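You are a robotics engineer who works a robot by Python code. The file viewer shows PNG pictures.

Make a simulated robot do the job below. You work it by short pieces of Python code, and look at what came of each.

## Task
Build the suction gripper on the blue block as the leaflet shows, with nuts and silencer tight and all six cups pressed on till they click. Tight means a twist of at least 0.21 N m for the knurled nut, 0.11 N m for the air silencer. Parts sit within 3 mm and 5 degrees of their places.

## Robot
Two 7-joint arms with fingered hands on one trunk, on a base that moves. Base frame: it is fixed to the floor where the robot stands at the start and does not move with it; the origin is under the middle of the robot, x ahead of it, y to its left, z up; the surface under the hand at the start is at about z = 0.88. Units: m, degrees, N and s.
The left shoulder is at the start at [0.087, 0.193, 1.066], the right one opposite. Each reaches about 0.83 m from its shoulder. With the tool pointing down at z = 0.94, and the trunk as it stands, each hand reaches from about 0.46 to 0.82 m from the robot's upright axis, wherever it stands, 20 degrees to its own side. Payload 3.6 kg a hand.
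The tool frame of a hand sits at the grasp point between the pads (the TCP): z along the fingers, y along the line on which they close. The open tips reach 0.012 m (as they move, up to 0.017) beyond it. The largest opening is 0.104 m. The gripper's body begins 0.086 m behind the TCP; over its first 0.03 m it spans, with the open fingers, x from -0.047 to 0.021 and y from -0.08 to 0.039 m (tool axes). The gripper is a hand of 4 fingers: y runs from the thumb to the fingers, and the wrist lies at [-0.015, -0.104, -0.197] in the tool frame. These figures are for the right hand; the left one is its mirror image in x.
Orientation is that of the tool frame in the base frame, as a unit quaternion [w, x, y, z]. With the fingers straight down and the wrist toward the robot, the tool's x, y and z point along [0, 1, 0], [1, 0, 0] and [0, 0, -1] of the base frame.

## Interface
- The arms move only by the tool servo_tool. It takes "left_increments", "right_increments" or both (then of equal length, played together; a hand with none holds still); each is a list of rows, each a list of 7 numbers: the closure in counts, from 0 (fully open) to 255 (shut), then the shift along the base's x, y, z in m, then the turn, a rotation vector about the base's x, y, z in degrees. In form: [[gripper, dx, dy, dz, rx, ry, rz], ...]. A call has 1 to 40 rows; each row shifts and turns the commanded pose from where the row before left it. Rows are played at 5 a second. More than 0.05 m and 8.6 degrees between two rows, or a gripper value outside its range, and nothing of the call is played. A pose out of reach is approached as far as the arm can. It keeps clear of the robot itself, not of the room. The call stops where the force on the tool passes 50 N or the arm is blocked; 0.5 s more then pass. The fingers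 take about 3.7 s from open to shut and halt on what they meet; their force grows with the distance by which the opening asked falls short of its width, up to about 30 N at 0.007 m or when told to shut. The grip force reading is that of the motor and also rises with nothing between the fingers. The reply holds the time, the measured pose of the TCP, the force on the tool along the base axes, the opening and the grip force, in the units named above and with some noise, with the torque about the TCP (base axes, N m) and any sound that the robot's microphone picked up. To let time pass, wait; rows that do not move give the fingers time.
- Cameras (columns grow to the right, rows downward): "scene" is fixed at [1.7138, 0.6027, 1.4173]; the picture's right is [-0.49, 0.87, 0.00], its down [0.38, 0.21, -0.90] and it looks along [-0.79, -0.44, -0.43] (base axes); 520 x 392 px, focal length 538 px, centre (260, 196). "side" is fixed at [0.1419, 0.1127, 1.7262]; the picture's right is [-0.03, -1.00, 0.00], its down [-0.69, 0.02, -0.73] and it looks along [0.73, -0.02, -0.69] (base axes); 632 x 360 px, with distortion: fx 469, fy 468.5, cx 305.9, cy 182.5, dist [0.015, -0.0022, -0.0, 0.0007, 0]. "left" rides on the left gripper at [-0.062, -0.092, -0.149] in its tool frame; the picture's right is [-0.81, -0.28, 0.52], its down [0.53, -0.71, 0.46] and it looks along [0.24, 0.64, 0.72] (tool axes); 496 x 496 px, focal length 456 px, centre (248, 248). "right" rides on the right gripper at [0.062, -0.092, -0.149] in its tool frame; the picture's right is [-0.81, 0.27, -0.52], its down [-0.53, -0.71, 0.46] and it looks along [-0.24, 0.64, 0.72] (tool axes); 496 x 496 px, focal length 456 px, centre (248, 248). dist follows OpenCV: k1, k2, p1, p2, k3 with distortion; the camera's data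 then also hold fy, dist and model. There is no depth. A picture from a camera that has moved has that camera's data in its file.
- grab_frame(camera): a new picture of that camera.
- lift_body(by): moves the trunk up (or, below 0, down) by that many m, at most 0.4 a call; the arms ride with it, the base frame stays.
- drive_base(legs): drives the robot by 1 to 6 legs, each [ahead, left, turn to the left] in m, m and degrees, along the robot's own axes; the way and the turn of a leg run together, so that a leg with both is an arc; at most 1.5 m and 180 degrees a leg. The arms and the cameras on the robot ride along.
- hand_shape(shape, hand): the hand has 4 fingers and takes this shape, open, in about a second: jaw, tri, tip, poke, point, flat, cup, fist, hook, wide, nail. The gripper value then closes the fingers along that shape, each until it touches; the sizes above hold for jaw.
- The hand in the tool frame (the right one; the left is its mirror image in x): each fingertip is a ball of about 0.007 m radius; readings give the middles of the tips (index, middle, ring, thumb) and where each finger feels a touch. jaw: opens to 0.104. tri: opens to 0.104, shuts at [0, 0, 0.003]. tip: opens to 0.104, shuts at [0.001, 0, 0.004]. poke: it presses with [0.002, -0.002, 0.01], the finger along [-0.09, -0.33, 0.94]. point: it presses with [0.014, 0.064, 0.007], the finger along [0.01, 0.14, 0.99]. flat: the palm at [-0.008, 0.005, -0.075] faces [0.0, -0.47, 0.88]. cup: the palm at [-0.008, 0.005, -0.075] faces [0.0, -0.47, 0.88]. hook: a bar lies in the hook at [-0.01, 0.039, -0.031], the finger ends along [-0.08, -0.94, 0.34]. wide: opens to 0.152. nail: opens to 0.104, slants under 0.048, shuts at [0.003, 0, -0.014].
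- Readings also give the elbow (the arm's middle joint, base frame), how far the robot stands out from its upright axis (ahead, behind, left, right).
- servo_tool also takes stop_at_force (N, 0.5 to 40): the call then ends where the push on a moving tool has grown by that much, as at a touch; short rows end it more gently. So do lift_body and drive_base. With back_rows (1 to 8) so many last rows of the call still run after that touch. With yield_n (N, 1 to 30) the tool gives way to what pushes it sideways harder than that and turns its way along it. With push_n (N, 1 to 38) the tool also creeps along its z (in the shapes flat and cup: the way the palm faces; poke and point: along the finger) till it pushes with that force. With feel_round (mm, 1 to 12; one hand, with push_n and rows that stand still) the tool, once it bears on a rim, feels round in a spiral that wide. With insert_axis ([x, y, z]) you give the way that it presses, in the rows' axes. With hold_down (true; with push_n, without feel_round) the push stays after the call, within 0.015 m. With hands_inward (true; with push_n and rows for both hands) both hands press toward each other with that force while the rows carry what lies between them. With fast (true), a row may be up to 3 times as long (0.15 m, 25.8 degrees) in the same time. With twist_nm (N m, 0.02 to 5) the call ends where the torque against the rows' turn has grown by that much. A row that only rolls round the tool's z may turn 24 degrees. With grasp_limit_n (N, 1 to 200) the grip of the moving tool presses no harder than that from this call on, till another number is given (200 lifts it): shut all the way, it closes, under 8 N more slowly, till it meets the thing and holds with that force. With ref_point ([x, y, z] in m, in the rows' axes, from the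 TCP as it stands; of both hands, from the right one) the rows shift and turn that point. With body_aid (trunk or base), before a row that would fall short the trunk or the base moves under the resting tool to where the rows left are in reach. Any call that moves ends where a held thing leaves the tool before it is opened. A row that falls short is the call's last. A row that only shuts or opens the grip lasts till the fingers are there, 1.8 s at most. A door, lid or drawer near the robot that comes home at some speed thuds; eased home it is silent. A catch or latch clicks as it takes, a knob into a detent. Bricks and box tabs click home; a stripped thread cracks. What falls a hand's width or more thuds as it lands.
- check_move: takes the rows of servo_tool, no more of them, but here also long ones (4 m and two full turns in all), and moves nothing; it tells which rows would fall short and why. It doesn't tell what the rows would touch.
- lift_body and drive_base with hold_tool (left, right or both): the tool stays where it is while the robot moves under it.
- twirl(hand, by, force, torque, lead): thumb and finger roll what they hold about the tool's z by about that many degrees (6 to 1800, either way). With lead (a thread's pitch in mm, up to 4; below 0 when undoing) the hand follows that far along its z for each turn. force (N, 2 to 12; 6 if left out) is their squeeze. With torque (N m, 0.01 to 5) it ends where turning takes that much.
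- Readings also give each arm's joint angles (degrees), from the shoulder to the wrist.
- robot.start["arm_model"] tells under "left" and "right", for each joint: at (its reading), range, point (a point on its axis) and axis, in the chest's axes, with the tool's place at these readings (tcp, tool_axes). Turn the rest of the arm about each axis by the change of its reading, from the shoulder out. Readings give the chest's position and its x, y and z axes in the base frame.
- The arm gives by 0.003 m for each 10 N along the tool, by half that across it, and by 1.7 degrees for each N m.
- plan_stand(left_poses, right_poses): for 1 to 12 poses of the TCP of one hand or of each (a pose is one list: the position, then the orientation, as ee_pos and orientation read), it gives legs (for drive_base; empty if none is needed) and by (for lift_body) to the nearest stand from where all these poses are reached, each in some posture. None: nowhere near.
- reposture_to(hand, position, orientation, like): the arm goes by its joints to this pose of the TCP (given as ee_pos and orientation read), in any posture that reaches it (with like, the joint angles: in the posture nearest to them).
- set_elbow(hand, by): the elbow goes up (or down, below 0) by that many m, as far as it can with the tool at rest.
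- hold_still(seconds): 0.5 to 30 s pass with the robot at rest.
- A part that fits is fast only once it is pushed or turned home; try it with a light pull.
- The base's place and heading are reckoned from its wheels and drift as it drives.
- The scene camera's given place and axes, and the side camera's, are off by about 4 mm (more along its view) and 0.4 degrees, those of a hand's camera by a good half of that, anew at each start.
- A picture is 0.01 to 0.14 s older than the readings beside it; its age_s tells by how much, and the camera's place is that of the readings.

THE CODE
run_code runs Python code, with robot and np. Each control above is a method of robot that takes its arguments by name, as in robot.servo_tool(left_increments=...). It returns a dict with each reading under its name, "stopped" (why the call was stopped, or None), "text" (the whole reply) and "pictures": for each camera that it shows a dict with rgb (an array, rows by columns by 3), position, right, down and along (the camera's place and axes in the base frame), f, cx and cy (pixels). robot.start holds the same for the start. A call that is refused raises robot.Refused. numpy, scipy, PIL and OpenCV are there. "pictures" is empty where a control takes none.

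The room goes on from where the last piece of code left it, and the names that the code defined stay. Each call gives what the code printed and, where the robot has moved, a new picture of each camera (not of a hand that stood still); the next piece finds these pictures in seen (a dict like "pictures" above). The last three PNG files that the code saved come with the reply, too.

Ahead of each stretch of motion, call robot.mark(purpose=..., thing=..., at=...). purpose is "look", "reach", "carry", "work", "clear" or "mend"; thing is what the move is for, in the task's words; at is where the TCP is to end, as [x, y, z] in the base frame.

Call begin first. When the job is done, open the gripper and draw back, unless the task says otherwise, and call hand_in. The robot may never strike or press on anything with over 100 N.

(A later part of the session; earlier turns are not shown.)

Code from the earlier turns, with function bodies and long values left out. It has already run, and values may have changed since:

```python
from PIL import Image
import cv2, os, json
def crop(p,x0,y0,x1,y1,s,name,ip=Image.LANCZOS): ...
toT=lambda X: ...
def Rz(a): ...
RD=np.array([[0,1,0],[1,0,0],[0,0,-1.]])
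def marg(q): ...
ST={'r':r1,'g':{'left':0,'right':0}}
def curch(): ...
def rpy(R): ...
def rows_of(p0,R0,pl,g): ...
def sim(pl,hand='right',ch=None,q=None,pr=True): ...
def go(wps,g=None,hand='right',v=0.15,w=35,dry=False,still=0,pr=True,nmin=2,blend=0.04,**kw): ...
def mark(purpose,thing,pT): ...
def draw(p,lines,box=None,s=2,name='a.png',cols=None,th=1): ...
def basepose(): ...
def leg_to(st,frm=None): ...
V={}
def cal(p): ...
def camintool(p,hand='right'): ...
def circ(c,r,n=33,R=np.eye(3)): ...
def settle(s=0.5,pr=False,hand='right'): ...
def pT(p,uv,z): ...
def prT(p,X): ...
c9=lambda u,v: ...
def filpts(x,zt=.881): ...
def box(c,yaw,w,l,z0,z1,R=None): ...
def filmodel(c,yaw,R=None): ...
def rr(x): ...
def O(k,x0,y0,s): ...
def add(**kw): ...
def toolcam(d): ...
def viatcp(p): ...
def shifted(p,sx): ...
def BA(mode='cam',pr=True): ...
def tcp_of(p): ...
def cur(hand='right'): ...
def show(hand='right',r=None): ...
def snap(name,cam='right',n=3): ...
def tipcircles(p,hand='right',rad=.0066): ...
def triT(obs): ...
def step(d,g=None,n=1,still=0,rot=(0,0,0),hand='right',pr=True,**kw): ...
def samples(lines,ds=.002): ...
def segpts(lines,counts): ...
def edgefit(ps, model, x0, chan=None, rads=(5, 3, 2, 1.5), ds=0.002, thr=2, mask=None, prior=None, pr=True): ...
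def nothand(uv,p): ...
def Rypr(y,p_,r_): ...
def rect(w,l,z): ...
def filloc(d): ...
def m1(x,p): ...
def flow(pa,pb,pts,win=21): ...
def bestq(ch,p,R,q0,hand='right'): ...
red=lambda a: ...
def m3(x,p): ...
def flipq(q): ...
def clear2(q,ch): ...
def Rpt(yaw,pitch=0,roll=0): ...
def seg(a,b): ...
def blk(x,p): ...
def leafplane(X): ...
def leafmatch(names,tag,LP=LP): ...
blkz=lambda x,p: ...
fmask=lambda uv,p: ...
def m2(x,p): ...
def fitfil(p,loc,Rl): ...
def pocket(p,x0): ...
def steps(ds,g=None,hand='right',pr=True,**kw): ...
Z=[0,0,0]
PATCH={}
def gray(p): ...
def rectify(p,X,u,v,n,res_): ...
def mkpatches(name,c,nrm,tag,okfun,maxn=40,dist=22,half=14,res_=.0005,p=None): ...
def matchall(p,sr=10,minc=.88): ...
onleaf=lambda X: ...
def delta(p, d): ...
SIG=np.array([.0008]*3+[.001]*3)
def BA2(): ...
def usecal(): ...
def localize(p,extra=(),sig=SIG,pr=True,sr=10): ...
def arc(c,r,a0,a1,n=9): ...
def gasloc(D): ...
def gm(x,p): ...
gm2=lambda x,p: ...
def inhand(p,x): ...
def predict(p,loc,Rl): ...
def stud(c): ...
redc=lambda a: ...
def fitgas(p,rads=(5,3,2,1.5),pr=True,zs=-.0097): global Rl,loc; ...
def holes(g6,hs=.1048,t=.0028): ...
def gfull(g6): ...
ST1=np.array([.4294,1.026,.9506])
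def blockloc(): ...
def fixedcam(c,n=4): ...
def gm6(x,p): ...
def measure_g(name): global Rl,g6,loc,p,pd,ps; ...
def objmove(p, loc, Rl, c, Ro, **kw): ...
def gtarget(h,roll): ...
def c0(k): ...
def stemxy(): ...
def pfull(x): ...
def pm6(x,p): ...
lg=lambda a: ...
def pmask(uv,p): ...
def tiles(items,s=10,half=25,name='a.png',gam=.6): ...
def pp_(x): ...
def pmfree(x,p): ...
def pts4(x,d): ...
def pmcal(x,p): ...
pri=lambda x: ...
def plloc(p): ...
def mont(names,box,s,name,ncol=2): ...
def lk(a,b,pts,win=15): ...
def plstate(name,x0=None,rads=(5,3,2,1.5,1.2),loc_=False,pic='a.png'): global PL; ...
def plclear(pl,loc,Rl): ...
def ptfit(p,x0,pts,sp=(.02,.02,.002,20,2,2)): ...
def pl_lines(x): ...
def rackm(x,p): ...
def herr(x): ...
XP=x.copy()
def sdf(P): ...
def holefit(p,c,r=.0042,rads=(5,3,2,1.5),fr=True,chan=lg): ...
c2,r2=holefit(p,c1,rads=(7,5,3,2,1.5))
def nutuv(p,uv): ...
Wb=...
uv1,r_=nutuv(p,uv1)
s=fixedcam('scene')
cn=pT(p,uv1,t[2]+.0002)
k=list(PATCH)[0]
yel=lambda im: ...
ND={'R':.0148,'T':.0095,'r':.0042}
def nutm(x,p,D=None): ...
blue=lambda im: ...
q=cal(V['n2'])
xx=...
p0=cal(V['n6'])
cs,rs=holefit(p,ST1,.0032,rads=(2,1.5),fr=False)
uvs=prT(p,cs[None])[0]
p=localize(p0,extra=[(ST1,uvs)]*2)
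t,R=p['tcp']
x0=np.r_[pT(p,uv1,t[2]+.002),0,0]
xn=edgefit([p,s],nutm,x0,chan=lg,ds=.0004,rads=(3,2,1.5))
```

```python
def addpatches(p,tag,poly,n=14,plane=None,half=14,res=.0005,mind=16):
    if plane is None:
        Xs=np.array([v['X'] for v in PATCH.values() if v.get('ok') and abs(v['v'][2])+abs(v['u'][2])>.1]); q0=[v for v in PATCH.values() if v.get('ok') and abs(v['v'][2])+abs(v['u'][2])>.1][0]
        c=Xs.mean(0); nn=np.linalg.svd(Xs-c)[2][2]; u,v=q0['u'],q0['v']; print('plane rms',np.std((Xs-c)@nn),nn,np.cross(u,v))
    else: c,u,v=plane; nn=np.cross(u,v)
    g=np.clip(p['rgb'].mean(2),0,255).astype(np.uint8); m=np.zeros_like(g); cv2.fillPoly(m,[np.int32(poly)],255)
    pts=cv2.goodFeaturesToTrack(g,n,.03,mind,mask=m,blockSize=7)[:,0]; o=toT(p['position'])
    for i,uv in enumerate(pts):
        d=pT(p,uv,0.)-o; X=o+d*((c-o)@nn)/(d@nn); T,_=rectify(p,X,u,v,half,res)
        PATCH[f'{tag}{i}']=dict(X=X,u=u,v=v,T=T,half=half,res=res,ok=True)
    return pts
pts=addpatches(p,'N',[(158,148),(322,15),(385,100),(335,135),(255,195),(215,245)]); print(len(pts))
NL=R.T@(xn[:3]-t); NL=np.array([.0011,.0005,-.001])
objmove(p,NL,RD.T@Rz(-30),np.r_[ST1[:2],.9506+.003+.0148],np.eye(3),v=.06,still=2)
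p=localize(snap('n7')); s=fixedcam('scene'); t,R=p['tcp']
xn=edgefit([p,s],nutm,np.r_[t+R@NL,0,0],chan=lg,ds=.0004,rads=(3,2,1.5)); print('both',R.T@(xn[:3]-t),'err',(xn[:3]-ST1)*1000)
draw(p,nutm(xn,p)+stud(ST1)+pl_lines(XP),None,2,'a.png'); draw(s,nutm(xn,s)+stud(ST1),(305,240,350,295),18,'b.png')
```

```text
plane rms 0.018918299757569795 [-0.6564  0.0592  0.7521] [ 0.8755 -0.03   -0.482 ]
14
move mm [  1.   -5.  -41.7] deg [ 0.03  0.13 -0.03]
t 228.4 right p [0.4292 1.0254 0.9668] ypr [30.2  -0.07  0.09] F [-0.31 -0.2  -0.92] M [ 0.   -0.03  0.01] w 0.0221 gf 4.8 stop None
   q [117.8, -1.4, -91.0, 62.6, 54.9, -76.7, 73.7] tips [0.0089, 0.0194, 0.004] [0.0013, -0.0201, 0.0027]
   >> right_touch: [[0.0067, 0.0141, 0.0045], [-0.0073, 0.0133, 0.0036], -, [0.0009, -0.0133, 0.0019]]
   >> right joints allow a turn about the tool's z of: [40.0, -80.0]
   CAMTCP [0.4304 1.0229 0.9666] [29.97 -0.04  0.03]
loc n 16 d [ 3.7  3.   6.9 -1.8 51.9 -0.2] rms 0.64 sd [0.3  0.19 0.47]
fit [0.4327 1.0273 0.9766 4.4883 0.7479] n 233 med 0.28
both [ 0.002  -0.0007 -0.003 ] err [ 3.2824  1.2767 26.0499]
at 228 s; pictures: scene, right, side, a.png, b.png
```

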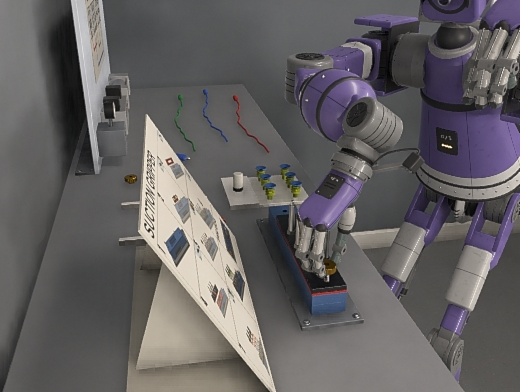

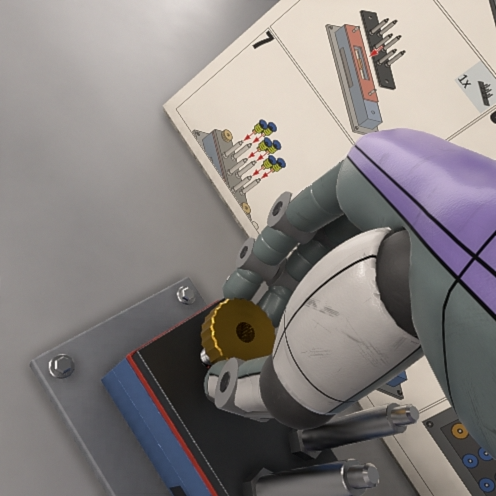

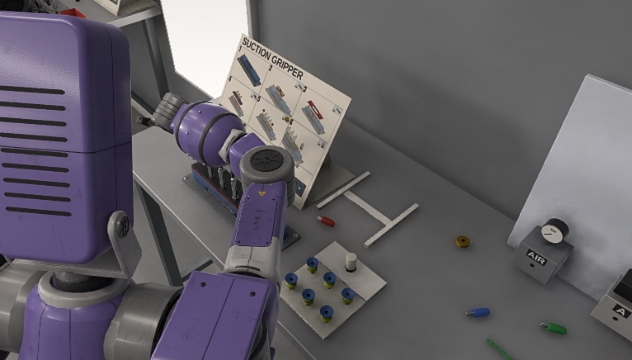

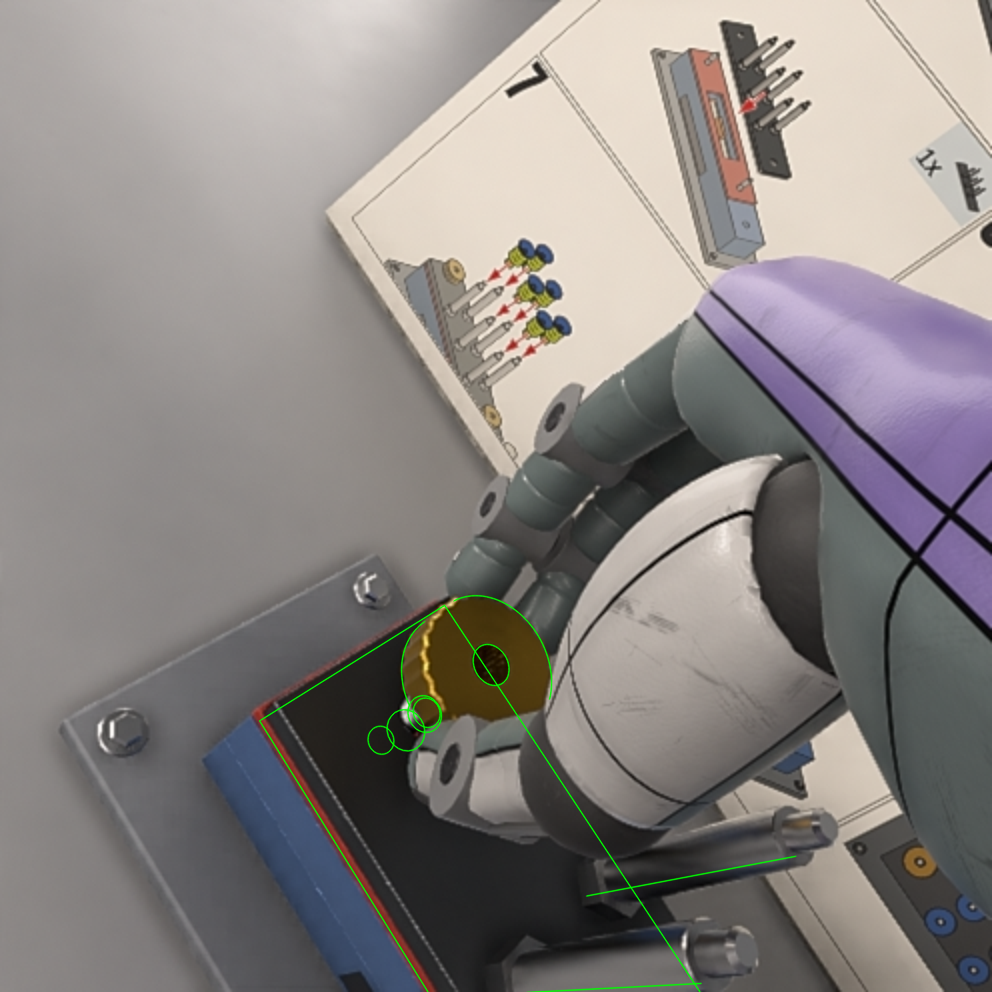

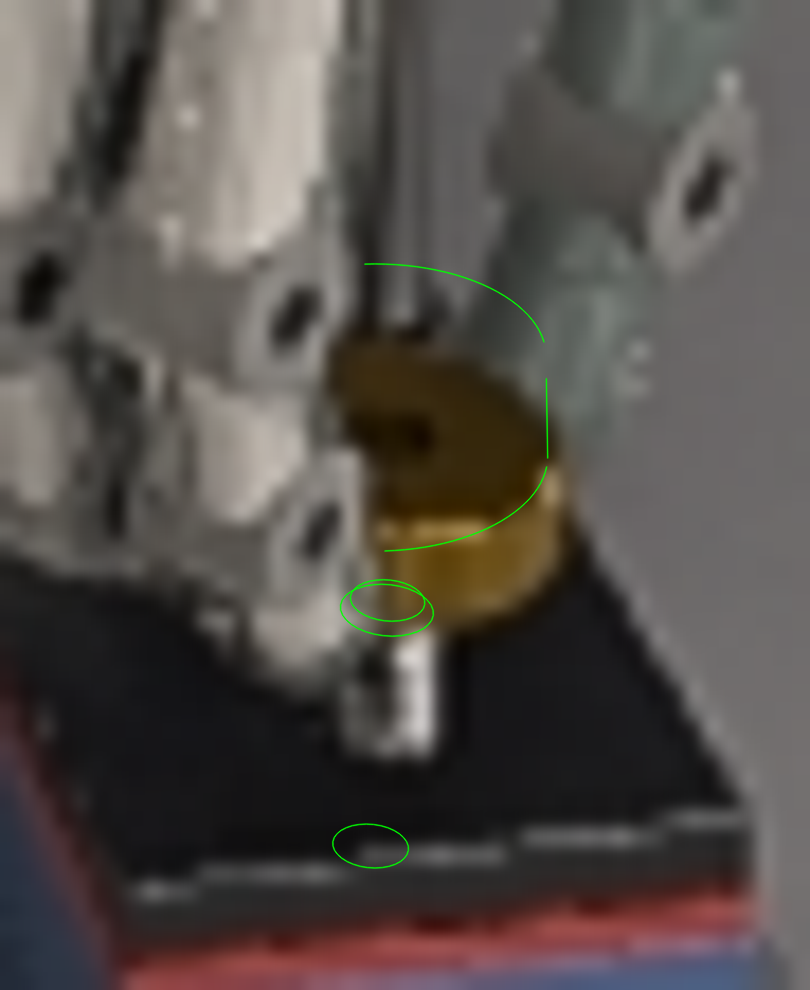

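```python
for k in [k for k in PATCH if k.startswith('N')]: del PATCH[k]
LQ=[v for v in PATCH.values() if v.get('ok') and v['X'][0]>.53]; Xs=np.array([v['X'] for v in LQ]); cc=Xs.mean(0); nn=np.linalg.svd(Xs-cc)[2][2]; print(len(Xs),np.std((Xs-cc)@nn),nn)
u_=LQ[0]['u']-nn*(nn@LQ[0]['u']); u_/=np.linalg.norm(u_); v_=np.cross(nn,u_); v_*=np.sign(v_@LQ[0]['v']); LPL=(cc,u_,v_)
p6=localize(cal(V['n6']),extra=[(ST1,uvs)]*2)
addpatches(p6,'N',[(158,148),(322,15),(385,100),(335,135),(255,195),(215,245)],plane=LPL)
p=localize(cal(V['n7'])); t,R=p['tcp']
xn=edgefit([p,s],nutm,np.r_[t+R@NL,0,0],chan=lg,ds=.0004,rads=(3,2,1.5)); print('both',R.T@(xn[:3]-t),'err',(xn[:3]-ST1)*1000,(t+R@NL-ST1)*1000)
draw(p,nutm(xn,p)+stud(ST1)+pl_lines(XP),None,2,'a.png'); draw(s,nutm(xn,s)+stud(ST1),(305,240,350,295),18,'b.png')
```

```text
27 1.3035599320825807e-05 [ 0.8641 -0.0247 -0.5027]
loc n 5 d [-0.5  2.   0.4 -0.1 -0.4 -0.1] rms 0.07 sd [0.17 0.07 0.33]
loc n 15 d [-0.   2.   0.5  0.3 -1.1  0.5] rms 0.11 sd [0.1  0.14 0.17]
fit [0.4306 1.0263 0.9675 0.2179 1.8112] n 268 med 0.26
both [ 0.0011  0.0009 -0.0003] err [ 1.2338  0.3178 16.8671] [ 0.8687  0.1027 17.5468]
at 228 s; pictures: a.png, b.png
```

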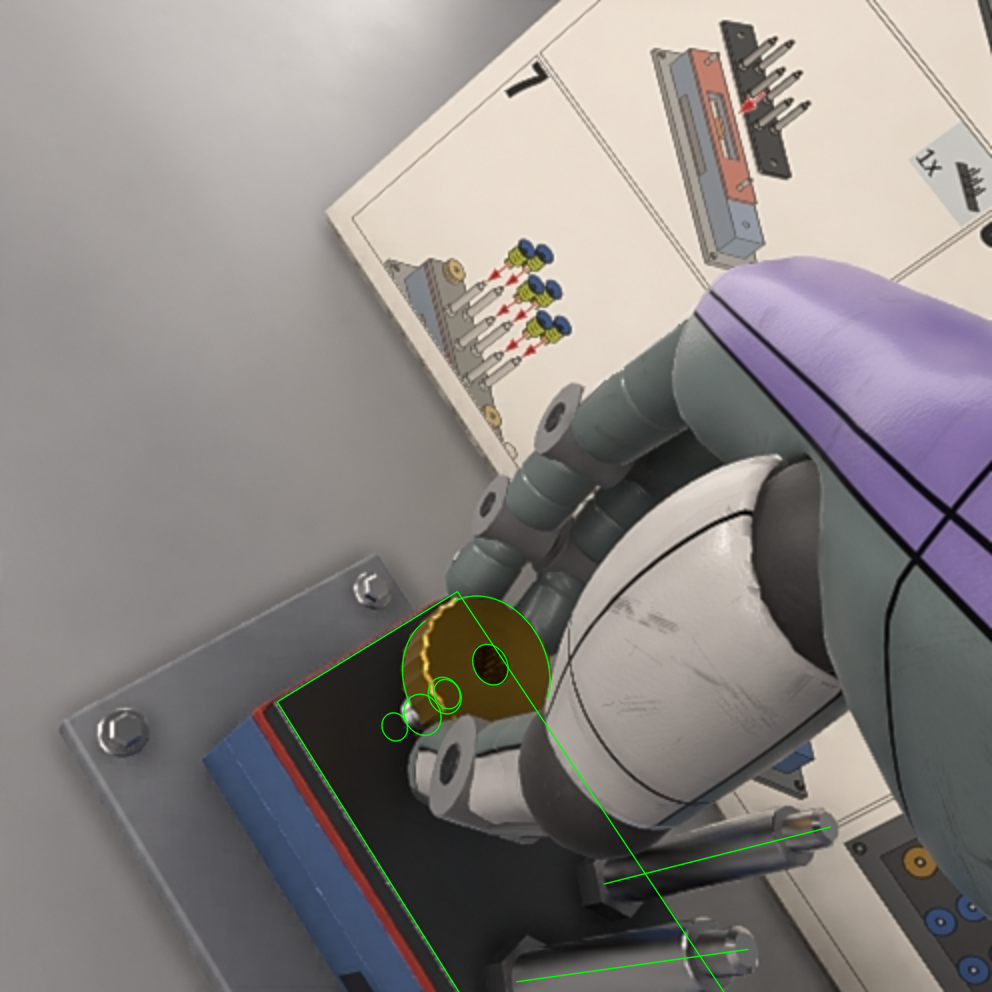

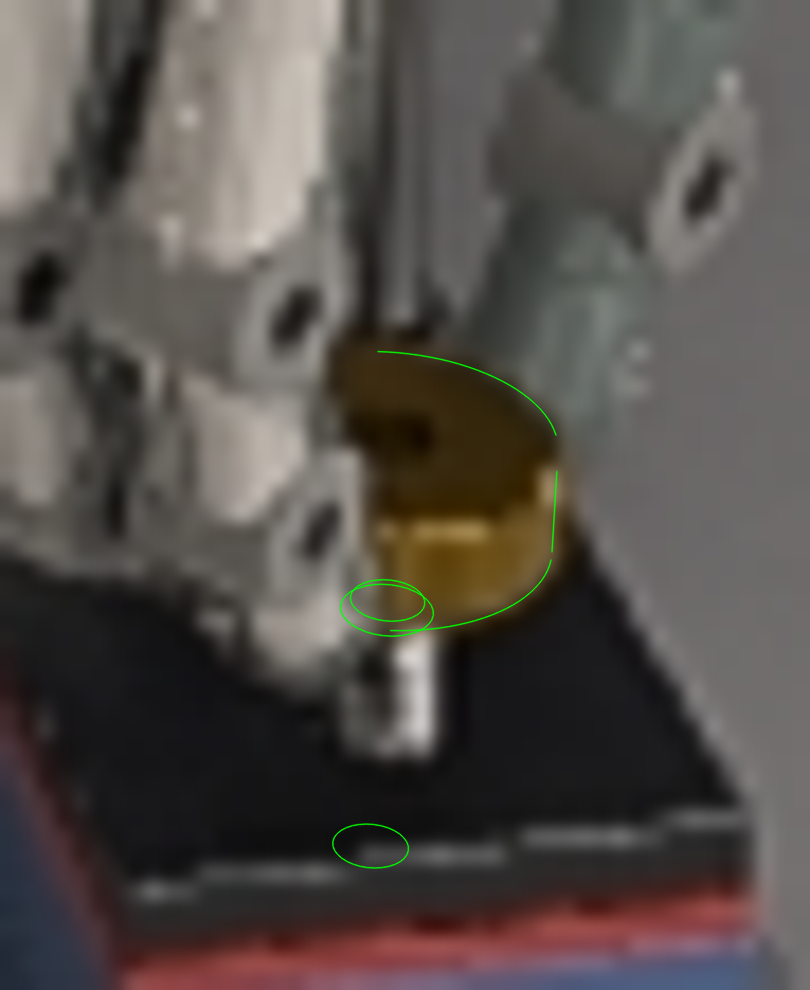

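```python
def nutstate(name,stud_,usescene=False,pics=True,box=(305,240,350,295)):
    global NL
    p=localize(snap(name)); t,R=p['tcp']; s=fixedcam('scene')
    xn=edgefit([p,s] if usescene else [p],nutm,np.r_[t+R@NL,0,0],chan=lg,ds=.0004,rads=(6,4,3,2,1.5)); NL=R.T@(xn[:3]-t)
    print('inhand',(NL*1000).round(2),'top-stud',((xn[:3]-stud_)*1000).round(2),'tilt',xn[3:].round(1),'tcp-stud',((t-stud_)*1000).round(2))
    if pics: draw(p,nutm(xn,p)+stud(stud_),(150,240,330,440),5,'a.png'); draw(s,nutm(xn,s)+stud(stud_),box,16,'b.png')
    return p,xn
steps([[-.0006,-.0003,-.0008]]+[[0,0,-.001]]*7+[Z,Z],stop_at_force=2)
p,xn=nutstate('n8',ST1)
```

```text
t 230.6 right p [0.4291 1.0261 0.9612] ypr [30.04 -0.16  0.03] F [-0.29 -0.08 -0.6 ] M [-0.01 -0.01 -0.01] w 0.0233 gf 4.9 stop None
   q [117.2, -1.3, -91.3, 62.9, 54.2, -76.4, 74.2] tips [0.0093, 0.0194, 0.0037] [-0.0003, -0.0202, 0.0032]
   >> right_touch: [[0.0062, 0.0155, 0.004], [-0.0069, 0.0129, 0.004], -, [0.0008, -0.014, 0.0035]]
   >> right joints allow a turn about the tool's z of: [40.0, -90.0]
   CAMTCP [0.4301 1.0242 0.9591] [30.06 -0.26  0.07]
loc n 13 d [-0.7 -0.1  0.9 -0.6 -0.4  0.4] rms 0.06 sd [0.17 0.15 0.21]
fit [0.4291 1.0251 0.9624 4.1369 3.3255] n 166 med 0.31
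inhand [ 0.99  0.2  -2.34] top-stud [-0.35 -0.88 11.81] tilt [4.1 3.3] tcp-stud [-0.01 -1.83  9.47]
at 231 s; pictures: scene, right, side, a.png, b.png
```

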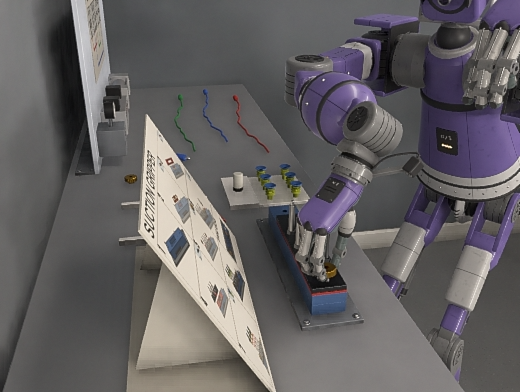

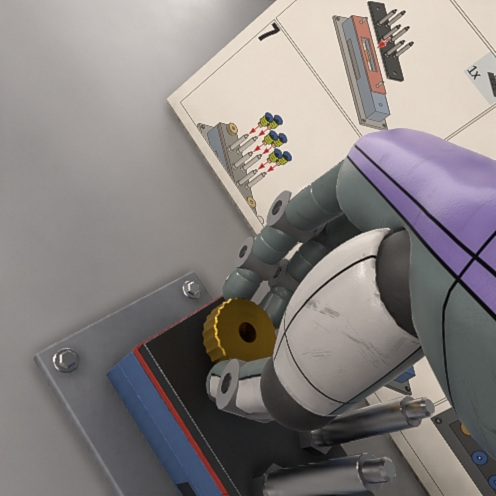

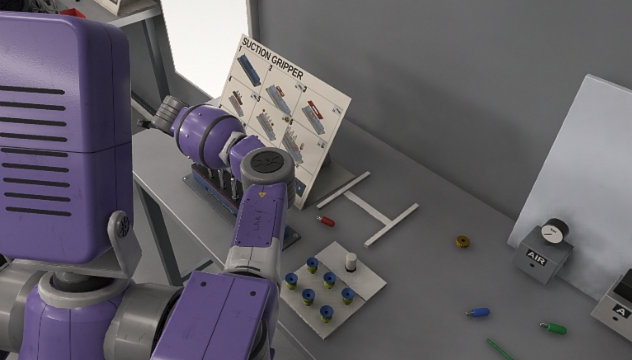

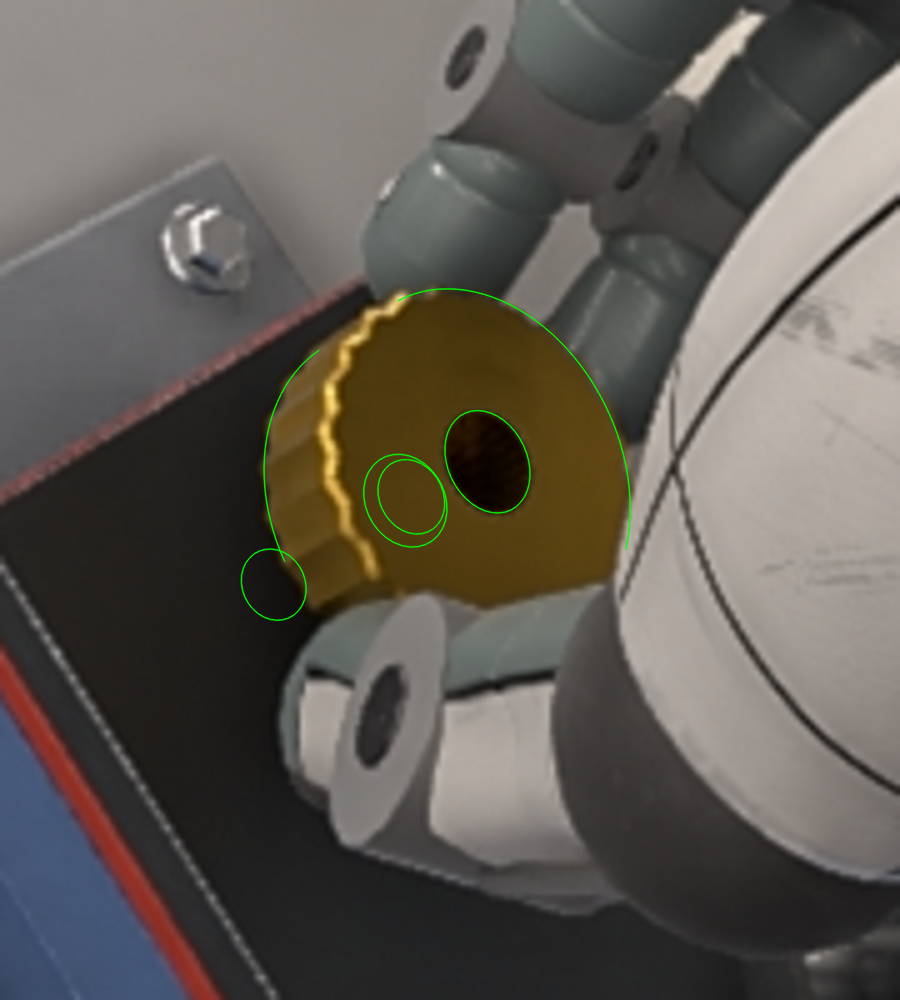

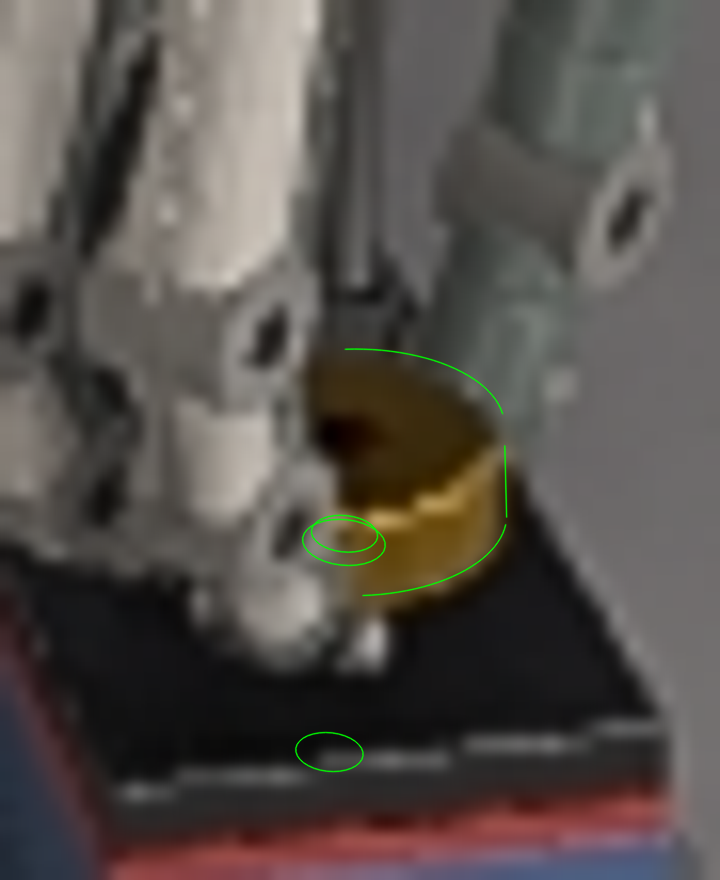

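```python
NL=np.array([.001,.0005,-.001])
steps([[0,.0005,-.0008]]+[[0,0,-.0008]]*4+[Z,Z],stop_at_force=2)
p,xn=nutstate('n9',ST1)
```

```text
t 232.1 right p [0.4289 1.0266 0.9555] ypr [30.2  -0.23  0.12] F [-3.75  1.94 -0.7 ] M [-0.   -0.05  0.03] w 0.0234 gf 4.8 stop stopped in row 5 (right hand): the force on the tool changed by as much as was asked; the commanded pose now lies on the row's line, as far along as the tool got
   q [116.8, -1.4, -91.4, 62.8, 53.9, -76.1, 74.3] tips [0.0093, 0.0194, 0.0037] [-0.0003, -0.0202, 0.0032]
   >> right_touch: [[0.0067, 0.0142, 0.0041], [-0.007, 0.0113, 0.004], -, [0.0004, -0.014, 0.0037]]
   >> right joints allow a turn about the tool's z of: [40.0, -80.0]
   >> stopped in row 5 (right hand): the force on the tool changed by as much as was asked; the commanded pose now lies on the row's line, as far along as the tool got
   CAMTCP [0.4283 1.025  0.9562] [29.99 -0.15  0.12]
loc n 12 d [ 0.9 -0.2  0.6 -2.1 -0.7  0.8] rms 0.07 sd [0.19 0.16 0.24]
fit [0.4281 1.0259 0.9587 0.6416 3.0297] n 165 med 0.35
inhand [ 1.6  -0.36 -1.87] top-stud [-1.3  -0.07  8.05] tilt [0.6 3. ] tcp-stud [-0.18 -1.28  6.19]
at 232 s; pictures: scene, right, side, a.png, b.png
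```

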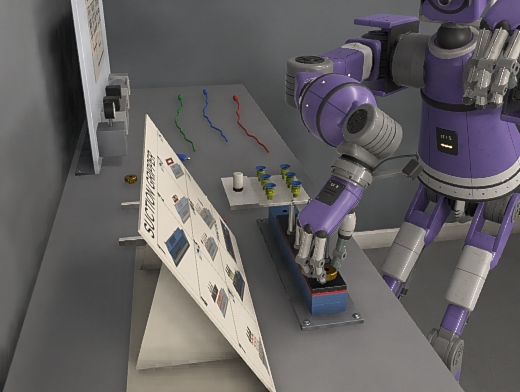

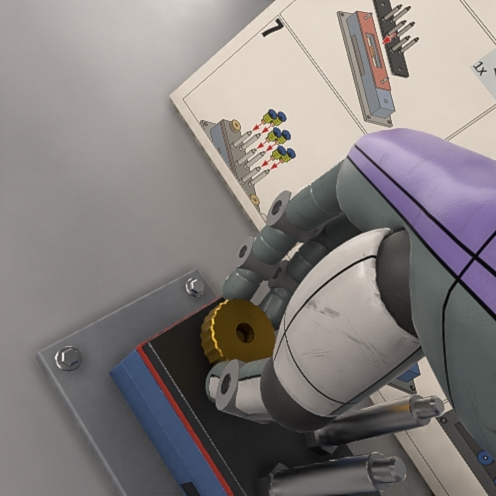

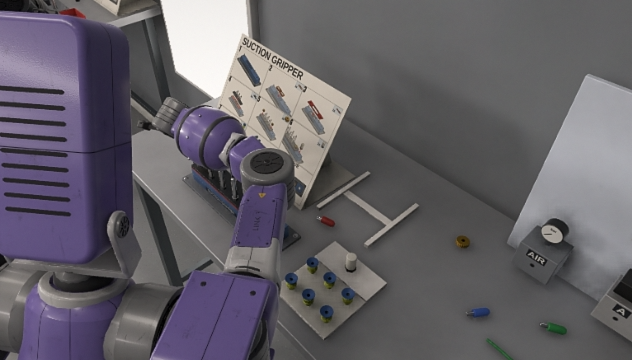

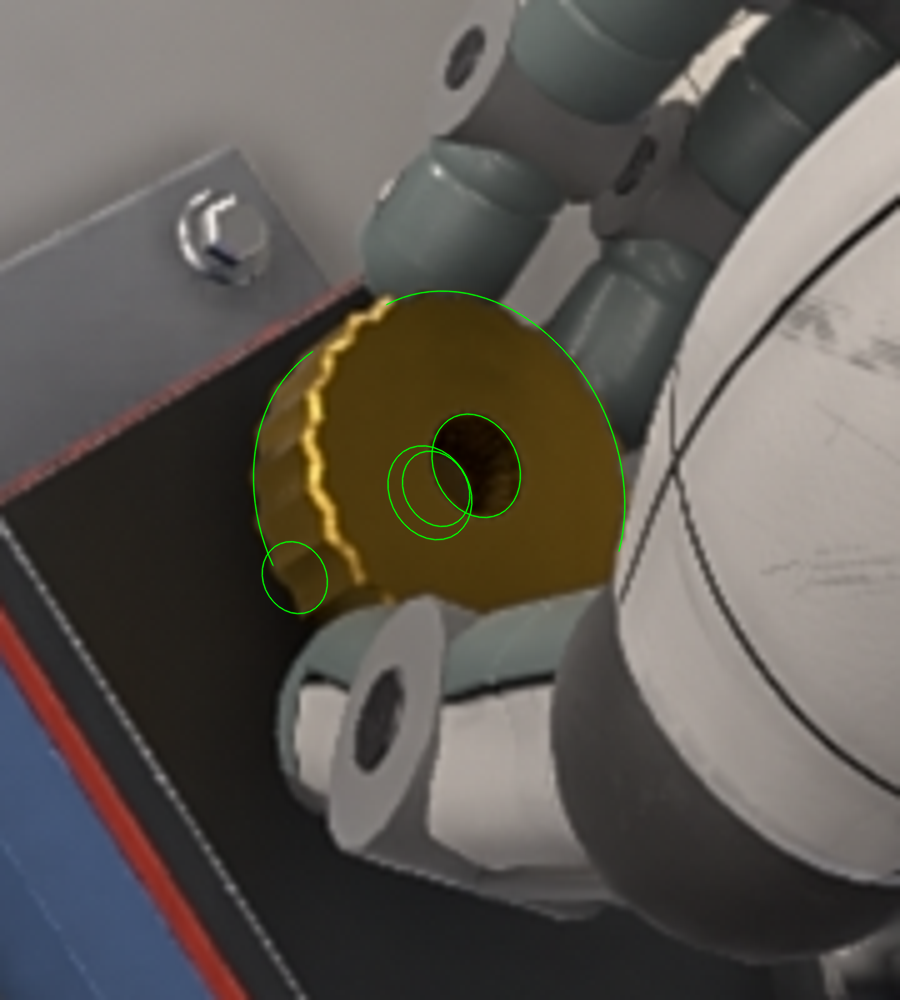

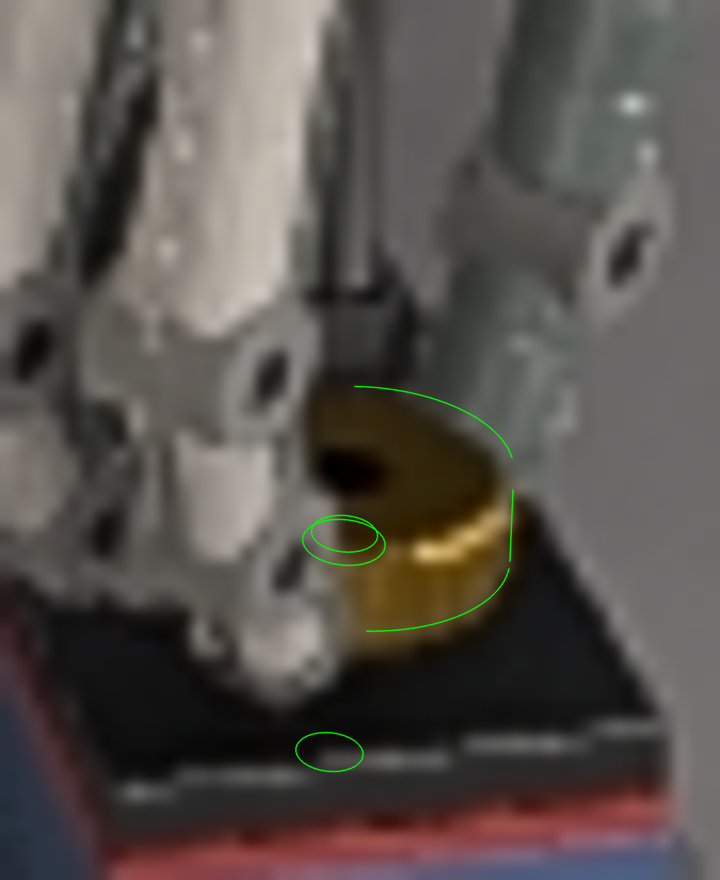

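```python
steps([[-.0007,.0004,0],Z,Z,Z])
steps([[0,0,-.0007]]*4+[Z,Z],stop_at_force=2.5)
NL=np.array([.001,.0005,-.002]); p,xn=nutstate('n10',ST1)
```

```text
t 233.0 right p [0.4288 1.0267 0.9554] ypr [30.04 -0.23  0.12] F [-1.65  0.73 -0.31] M [0.03 0.   0.  ] w 0.0234 gf 5.0 stop None
   q [116.8, -1.5, -91.4, 62.7, 53.9, -76.1, 74.3] tips [0.0093, 0.0194, 0.0037] [-0.0003, -0.0202, 0.0032]
   >> right_touch: [[0.0071, 0.0138, 0.0048], [-0.0068, 0.012, 0.0038], -, [0.001, -0.0143, 0.0024]]
   >> right joints allow a turn about the tool's z of: [40.0, -80.0]
   CAMTCP [0.4282 1.0251 0.9561] [29.96 -0.17  0.11]
t 234.4 right p [0.4286 1.0269 0.955 ] ypr [30.04 -0.23  0.12] F [-0.84  0.86  1.  ] M [0.02 0.01 0.  ] w 0.0236 gf 4.5 stop stopped in row 4 (right hand): the force on the tool changed by as much as was asked; the commanded pose now lies on the row's line, as far along as the tool got
   q [116.7, -1.5, -91.4, 62.6, 53.8, -76.1, 74.3] tips [0.0093, 0.0194, 0.0037] [-0.0003, -0.0202, 0.0032]
   >> right_touch: [[0.0063, 0.0143, 0.0044], [-0.0079, 0.0124, 0.0046], -, [0.0013, -0.0138, 0.0025]]
   >> right joints allow a turn about the tool's z of: [40.0, -80.0]
   >> stopped in row 4 (right hand): the force on the tool changed by as much as was asked; the commanded pose now lies on the row's line, as far along as the tool got
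   CAMTCP [0.4288 1.0249 0.9559] [30.04 -0.28  0.03]
loc n 12 d [ 0.2 -0.  -0.2 -0.6 -0.3  0.1] rms 0.05 sd [0.18 0.14 0.21]
fit [0.4274 1.0258 0.9593 2.2906 1.2572] n 161 med 0.31
inhand [ 1.65 -0.9  -3.59] top-stud [-2.02 -0.16  8.74] tilt [2.3 1.3] tcp-stud [-0.4  -1.13  5.16]
at 234 s; pictures: scene, side, a.png, b.png
```

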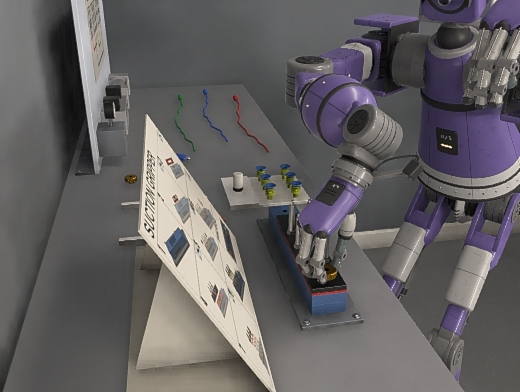

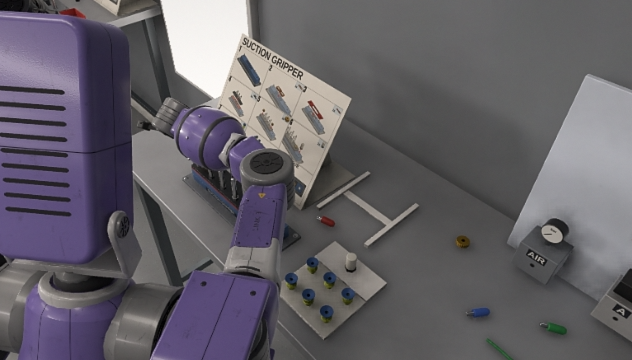

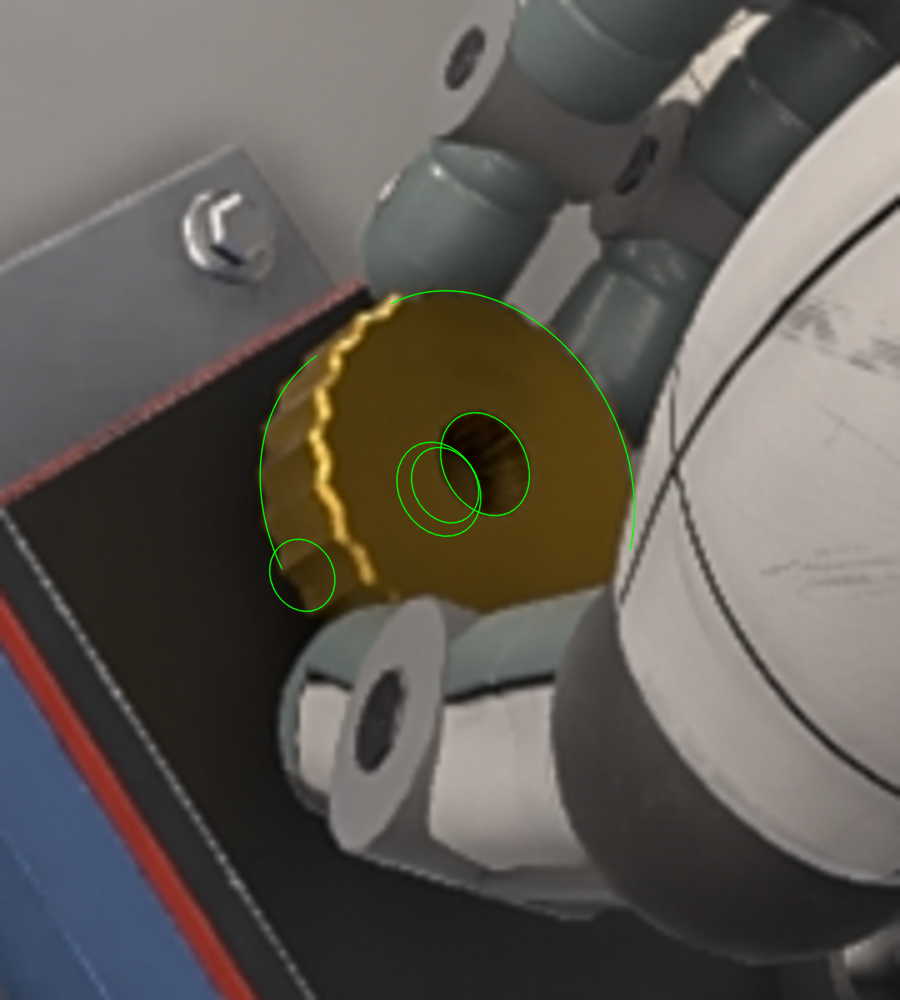

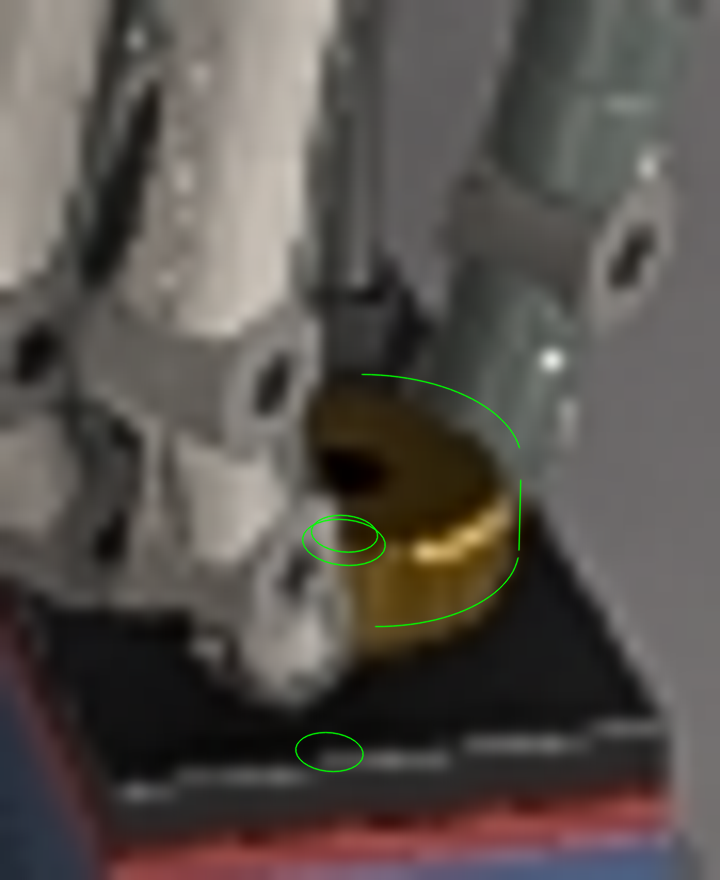

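```python
def nutz(p,stud_,z0):
    xx=edgefit([p],lambda x,p:[circ([stud_[0]+x[1]*n_[0],stud_[1]+x[1]*n_[1],x[0]],ND['r'],41)],[z0,0],chan=lg,rads=(6,4,3,2,1.5),ds=.0003,pr=False) if (n_:=np.cross([0,0,1],toT(p['position'])-stud_)[:2]/np.linalg.norm((toT(p['position'])-stud_)[:2])) is not None else None
    print('nut top z',round(xx[0],5),'side mm',round(xx[1]*1000,2)); return xx[0]
z0=nutz(p,ST1,.9566)
mark('work','knurled nut',np.r_[ST1[:2],.951])
ST['r']=robot.hand_shape(shape='tip',hand='right'); ST['g']['right']=0; show()
p=localize(snap('n11')); z1=nutz(p,ST1,z0); crop(p,150,240,330,440,5,'a.png')
ST['r']=robot.twirl(hand='right',by=180,force=5,lead=1.25); show(); print(ST['r']['text'])
p=localize(snap('n12')); z2=nutz(p,ST1,z1); crop(p,150,240,330,440,5,'b.png')
```

```text
nut top z 0.95667 side mm 0.28
t 235.3 right p [0.4269 1.027  0.9565] ypr [30.04 -0.23  0.12] F [-0.43  0.11  0.4 ] M [ 0.01 -0.01 -0.02] w 0.0932 gf 0.1 stop None
   q [116.6, -1.5, -91.4, 62.7, 53.8, -76.1, 74.4] tips [0.0022, 0.0585, 0.0022] [0.0001, -0.058, 0.0025]
   CAMTCP [0.4285 1.0252 0.9555] [30.06 -0.25  0.03]
loc n 12 d [-0.7 -0.3  0.5 -0.6 -0.4  0.5] rms 0.04 sd [0.19 0.15 0.22]
nut top z 0.95681 side mm 0.23
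t 252.8 right p [0.4285 1.0255 0.9551] ypr [30.04 -0.13  0.19] F [0.22 0.16 0.12] M [0.01 0.02 0.02] w 0.0283 gf 0.0 stop None
   q [116.6, -1.5, -91.4, 62.7, 53.8, -76.1, 74.4] tips [0.0052, 0.0233, 0.0051] [-0.0053, -0.0244, 0.0026]
   >> fingers rolled: 181.0
   >> strokes: 6
   CAMTCP [0.429  1.0247 0.9554] [30.03 -0.25  0.03]
t: 252.8
left_ee_pos: [0.9815, 0.5305, 1.2475]
left_orientation: [0.0, 0.787, 0.617, 0.001]
left_force: [0.0, -1.0, 0.4]
left_mean force: [-0.07, -0.03, -0.03]
left_wrist_torque: [-0.01, 0.02, -0.02]
left_width: 0.1039
left_grasp_force: 0.1
left_shape: jaw
left_fingertips: [[-0.007, 0.058, 0.0024], [0.0112, 0.059, 0.0046], [0.028, 0.0598, 0.0], [0.0, -0.0596, 0.002]]
left_joint angles: [123.4, 45.1, -41.1, 94.6, 68.1, -115.2, 35.1]
left_elbow: [0.7984, 0.7232, 1.2117]
right_ee_pos: [1.0551, 0.3494, 0.9551]
right_orientation: [0.0, 0.814, 0.581, 0.002]
right_force: [0.1, -0.5, -0.3]
right_mean force: [0.27, -0.06, 0.12]
right_wrist_torque: [0.02, 0.0, 0.02]
right_width: 0.0283
right_grasp_force: 0.0
right_shape: tip
right_fingertips: [[0.0052, 0.0233, 0.0051], [-0.0078, -0.0033, -0.0464], [-0.026, -0.0061, -0.055], [-0.0053, -0.0244, 0.0026]]
right_joint angles: [116.6, -1.5, -91.4, 62.7, 53.8, -76.1, 74.4]
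right_elbow: [0.7454, 0.1674, 1.1617]
trunk travel left (down, up): [-0.403, 0.133]
robot x, y, heading: [0.4145, 0.4097, -14.0]
stands out: [0.687, 0.26, 0.479, 0.26]
chest position: [0.462, 0.3961, 1.1785]
chest axes: [[0.8571, -0.2119, -0.4695], [0.24, 0.9708, 0.0], [0.4558, -0.1127, 0.8829]]
fingers rolled: 181.0
strokes: 6
loc n 12 d [ 0.2 -0.  -0.1 -0.7 -0.3 -0. ] rms 0.05 sd [0.18 0.14 0.22]
nut top z 0.95569 side mm 0.28
at 253 s; pictures: scene, right, side, a.png, b.png
```

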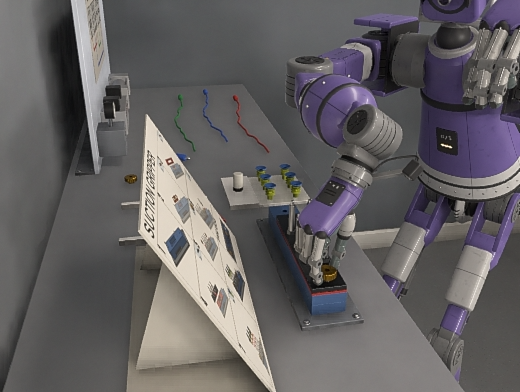

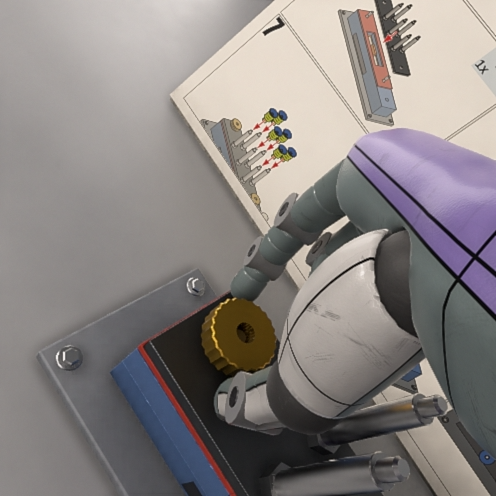

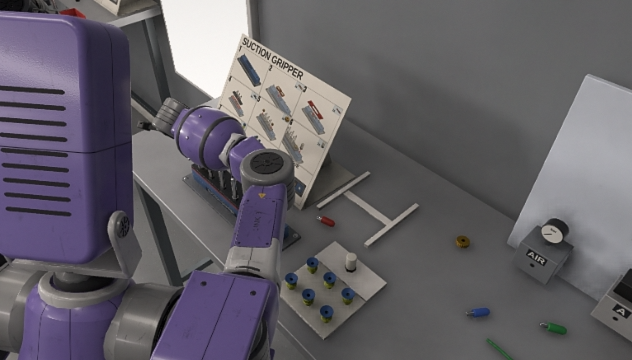

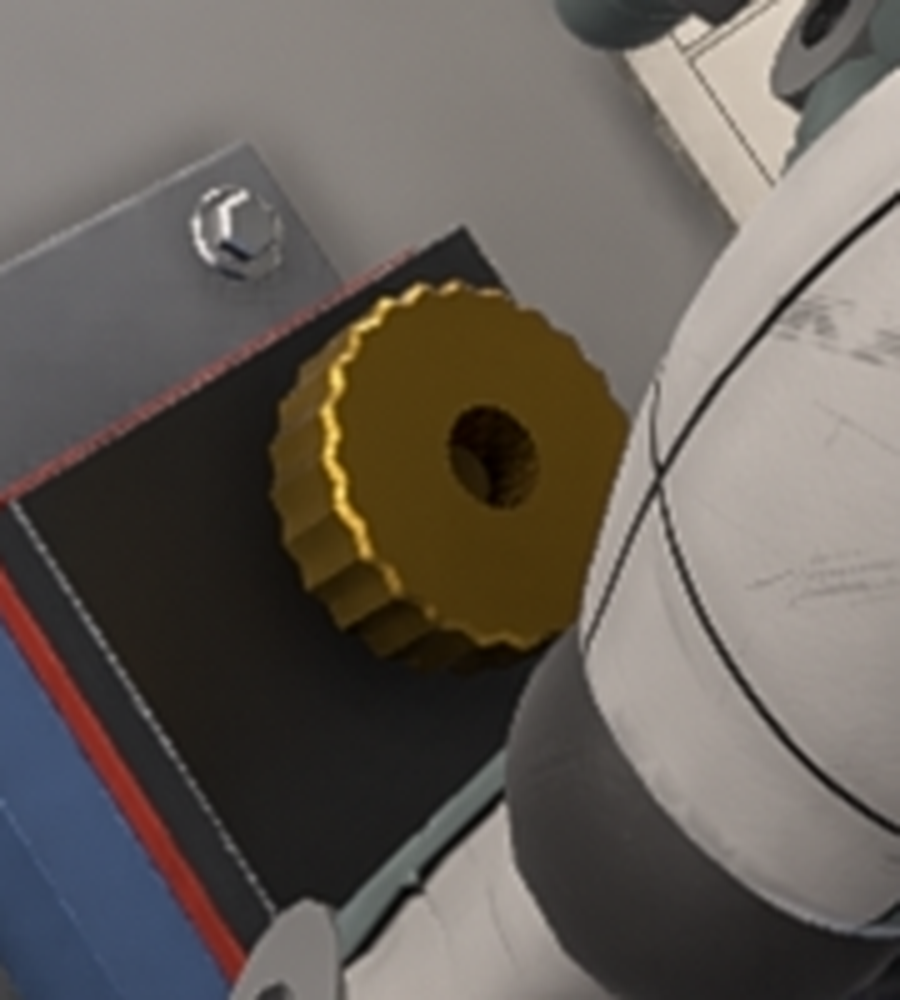

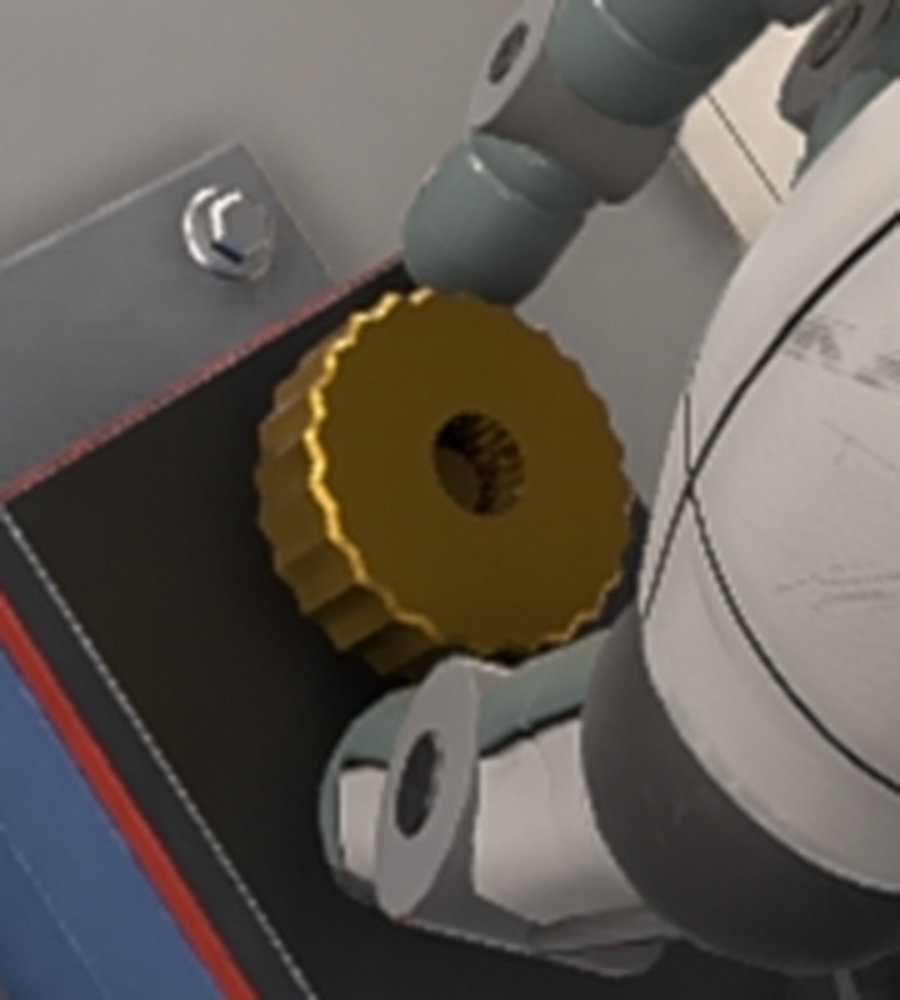

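```python
ST['r']=robot.twirl(hand='right',by=1000,force=6,lead=2.0,torque=0.07); show()
p=localize(snap('n13')); t,R=p['tcp']; z3=nutz(p,ST1,t[2]+.0003); crop(p,150,240,330,440,5,'a.png')
s=fixedcam('scene'); crop(s,300,240,355,305,14,'b.png')
```

```text
t 298.9 right p [0.429  1.026  0.9495] ypr [30.04  0.12  0.23] F [ 0.11  0.   -0.1 ] M [ 0.04 -0.    0.  ] w 0.0339 gf 0.0 stop the twist at the wrist rose to the torque asked for
   q [116.0, -1.6, -91.4, 62.2, 53.6, -75.6, 74.3] tips [-0.0001, 0.025, 0.0037] [0.0008, -0.0254, 0.0028]
   >> fingers rolled: 941.0
   >> strokes: 22
   >> stopped: the twist at the wrist rose to the torque asked for
   CAMTCP [0.4288 1.0248 0.9497] [29.97  0.18  0.28]
loc n 11 d [ 0.   0.4  0.4 -0.6 -0.2  0.7] rms 0.05 sd [0.2  0.15 0.22]
nut top z 0.95175 side mm 0.29
at 299 s; pictures: scene, right, side, a.png, b.png
```

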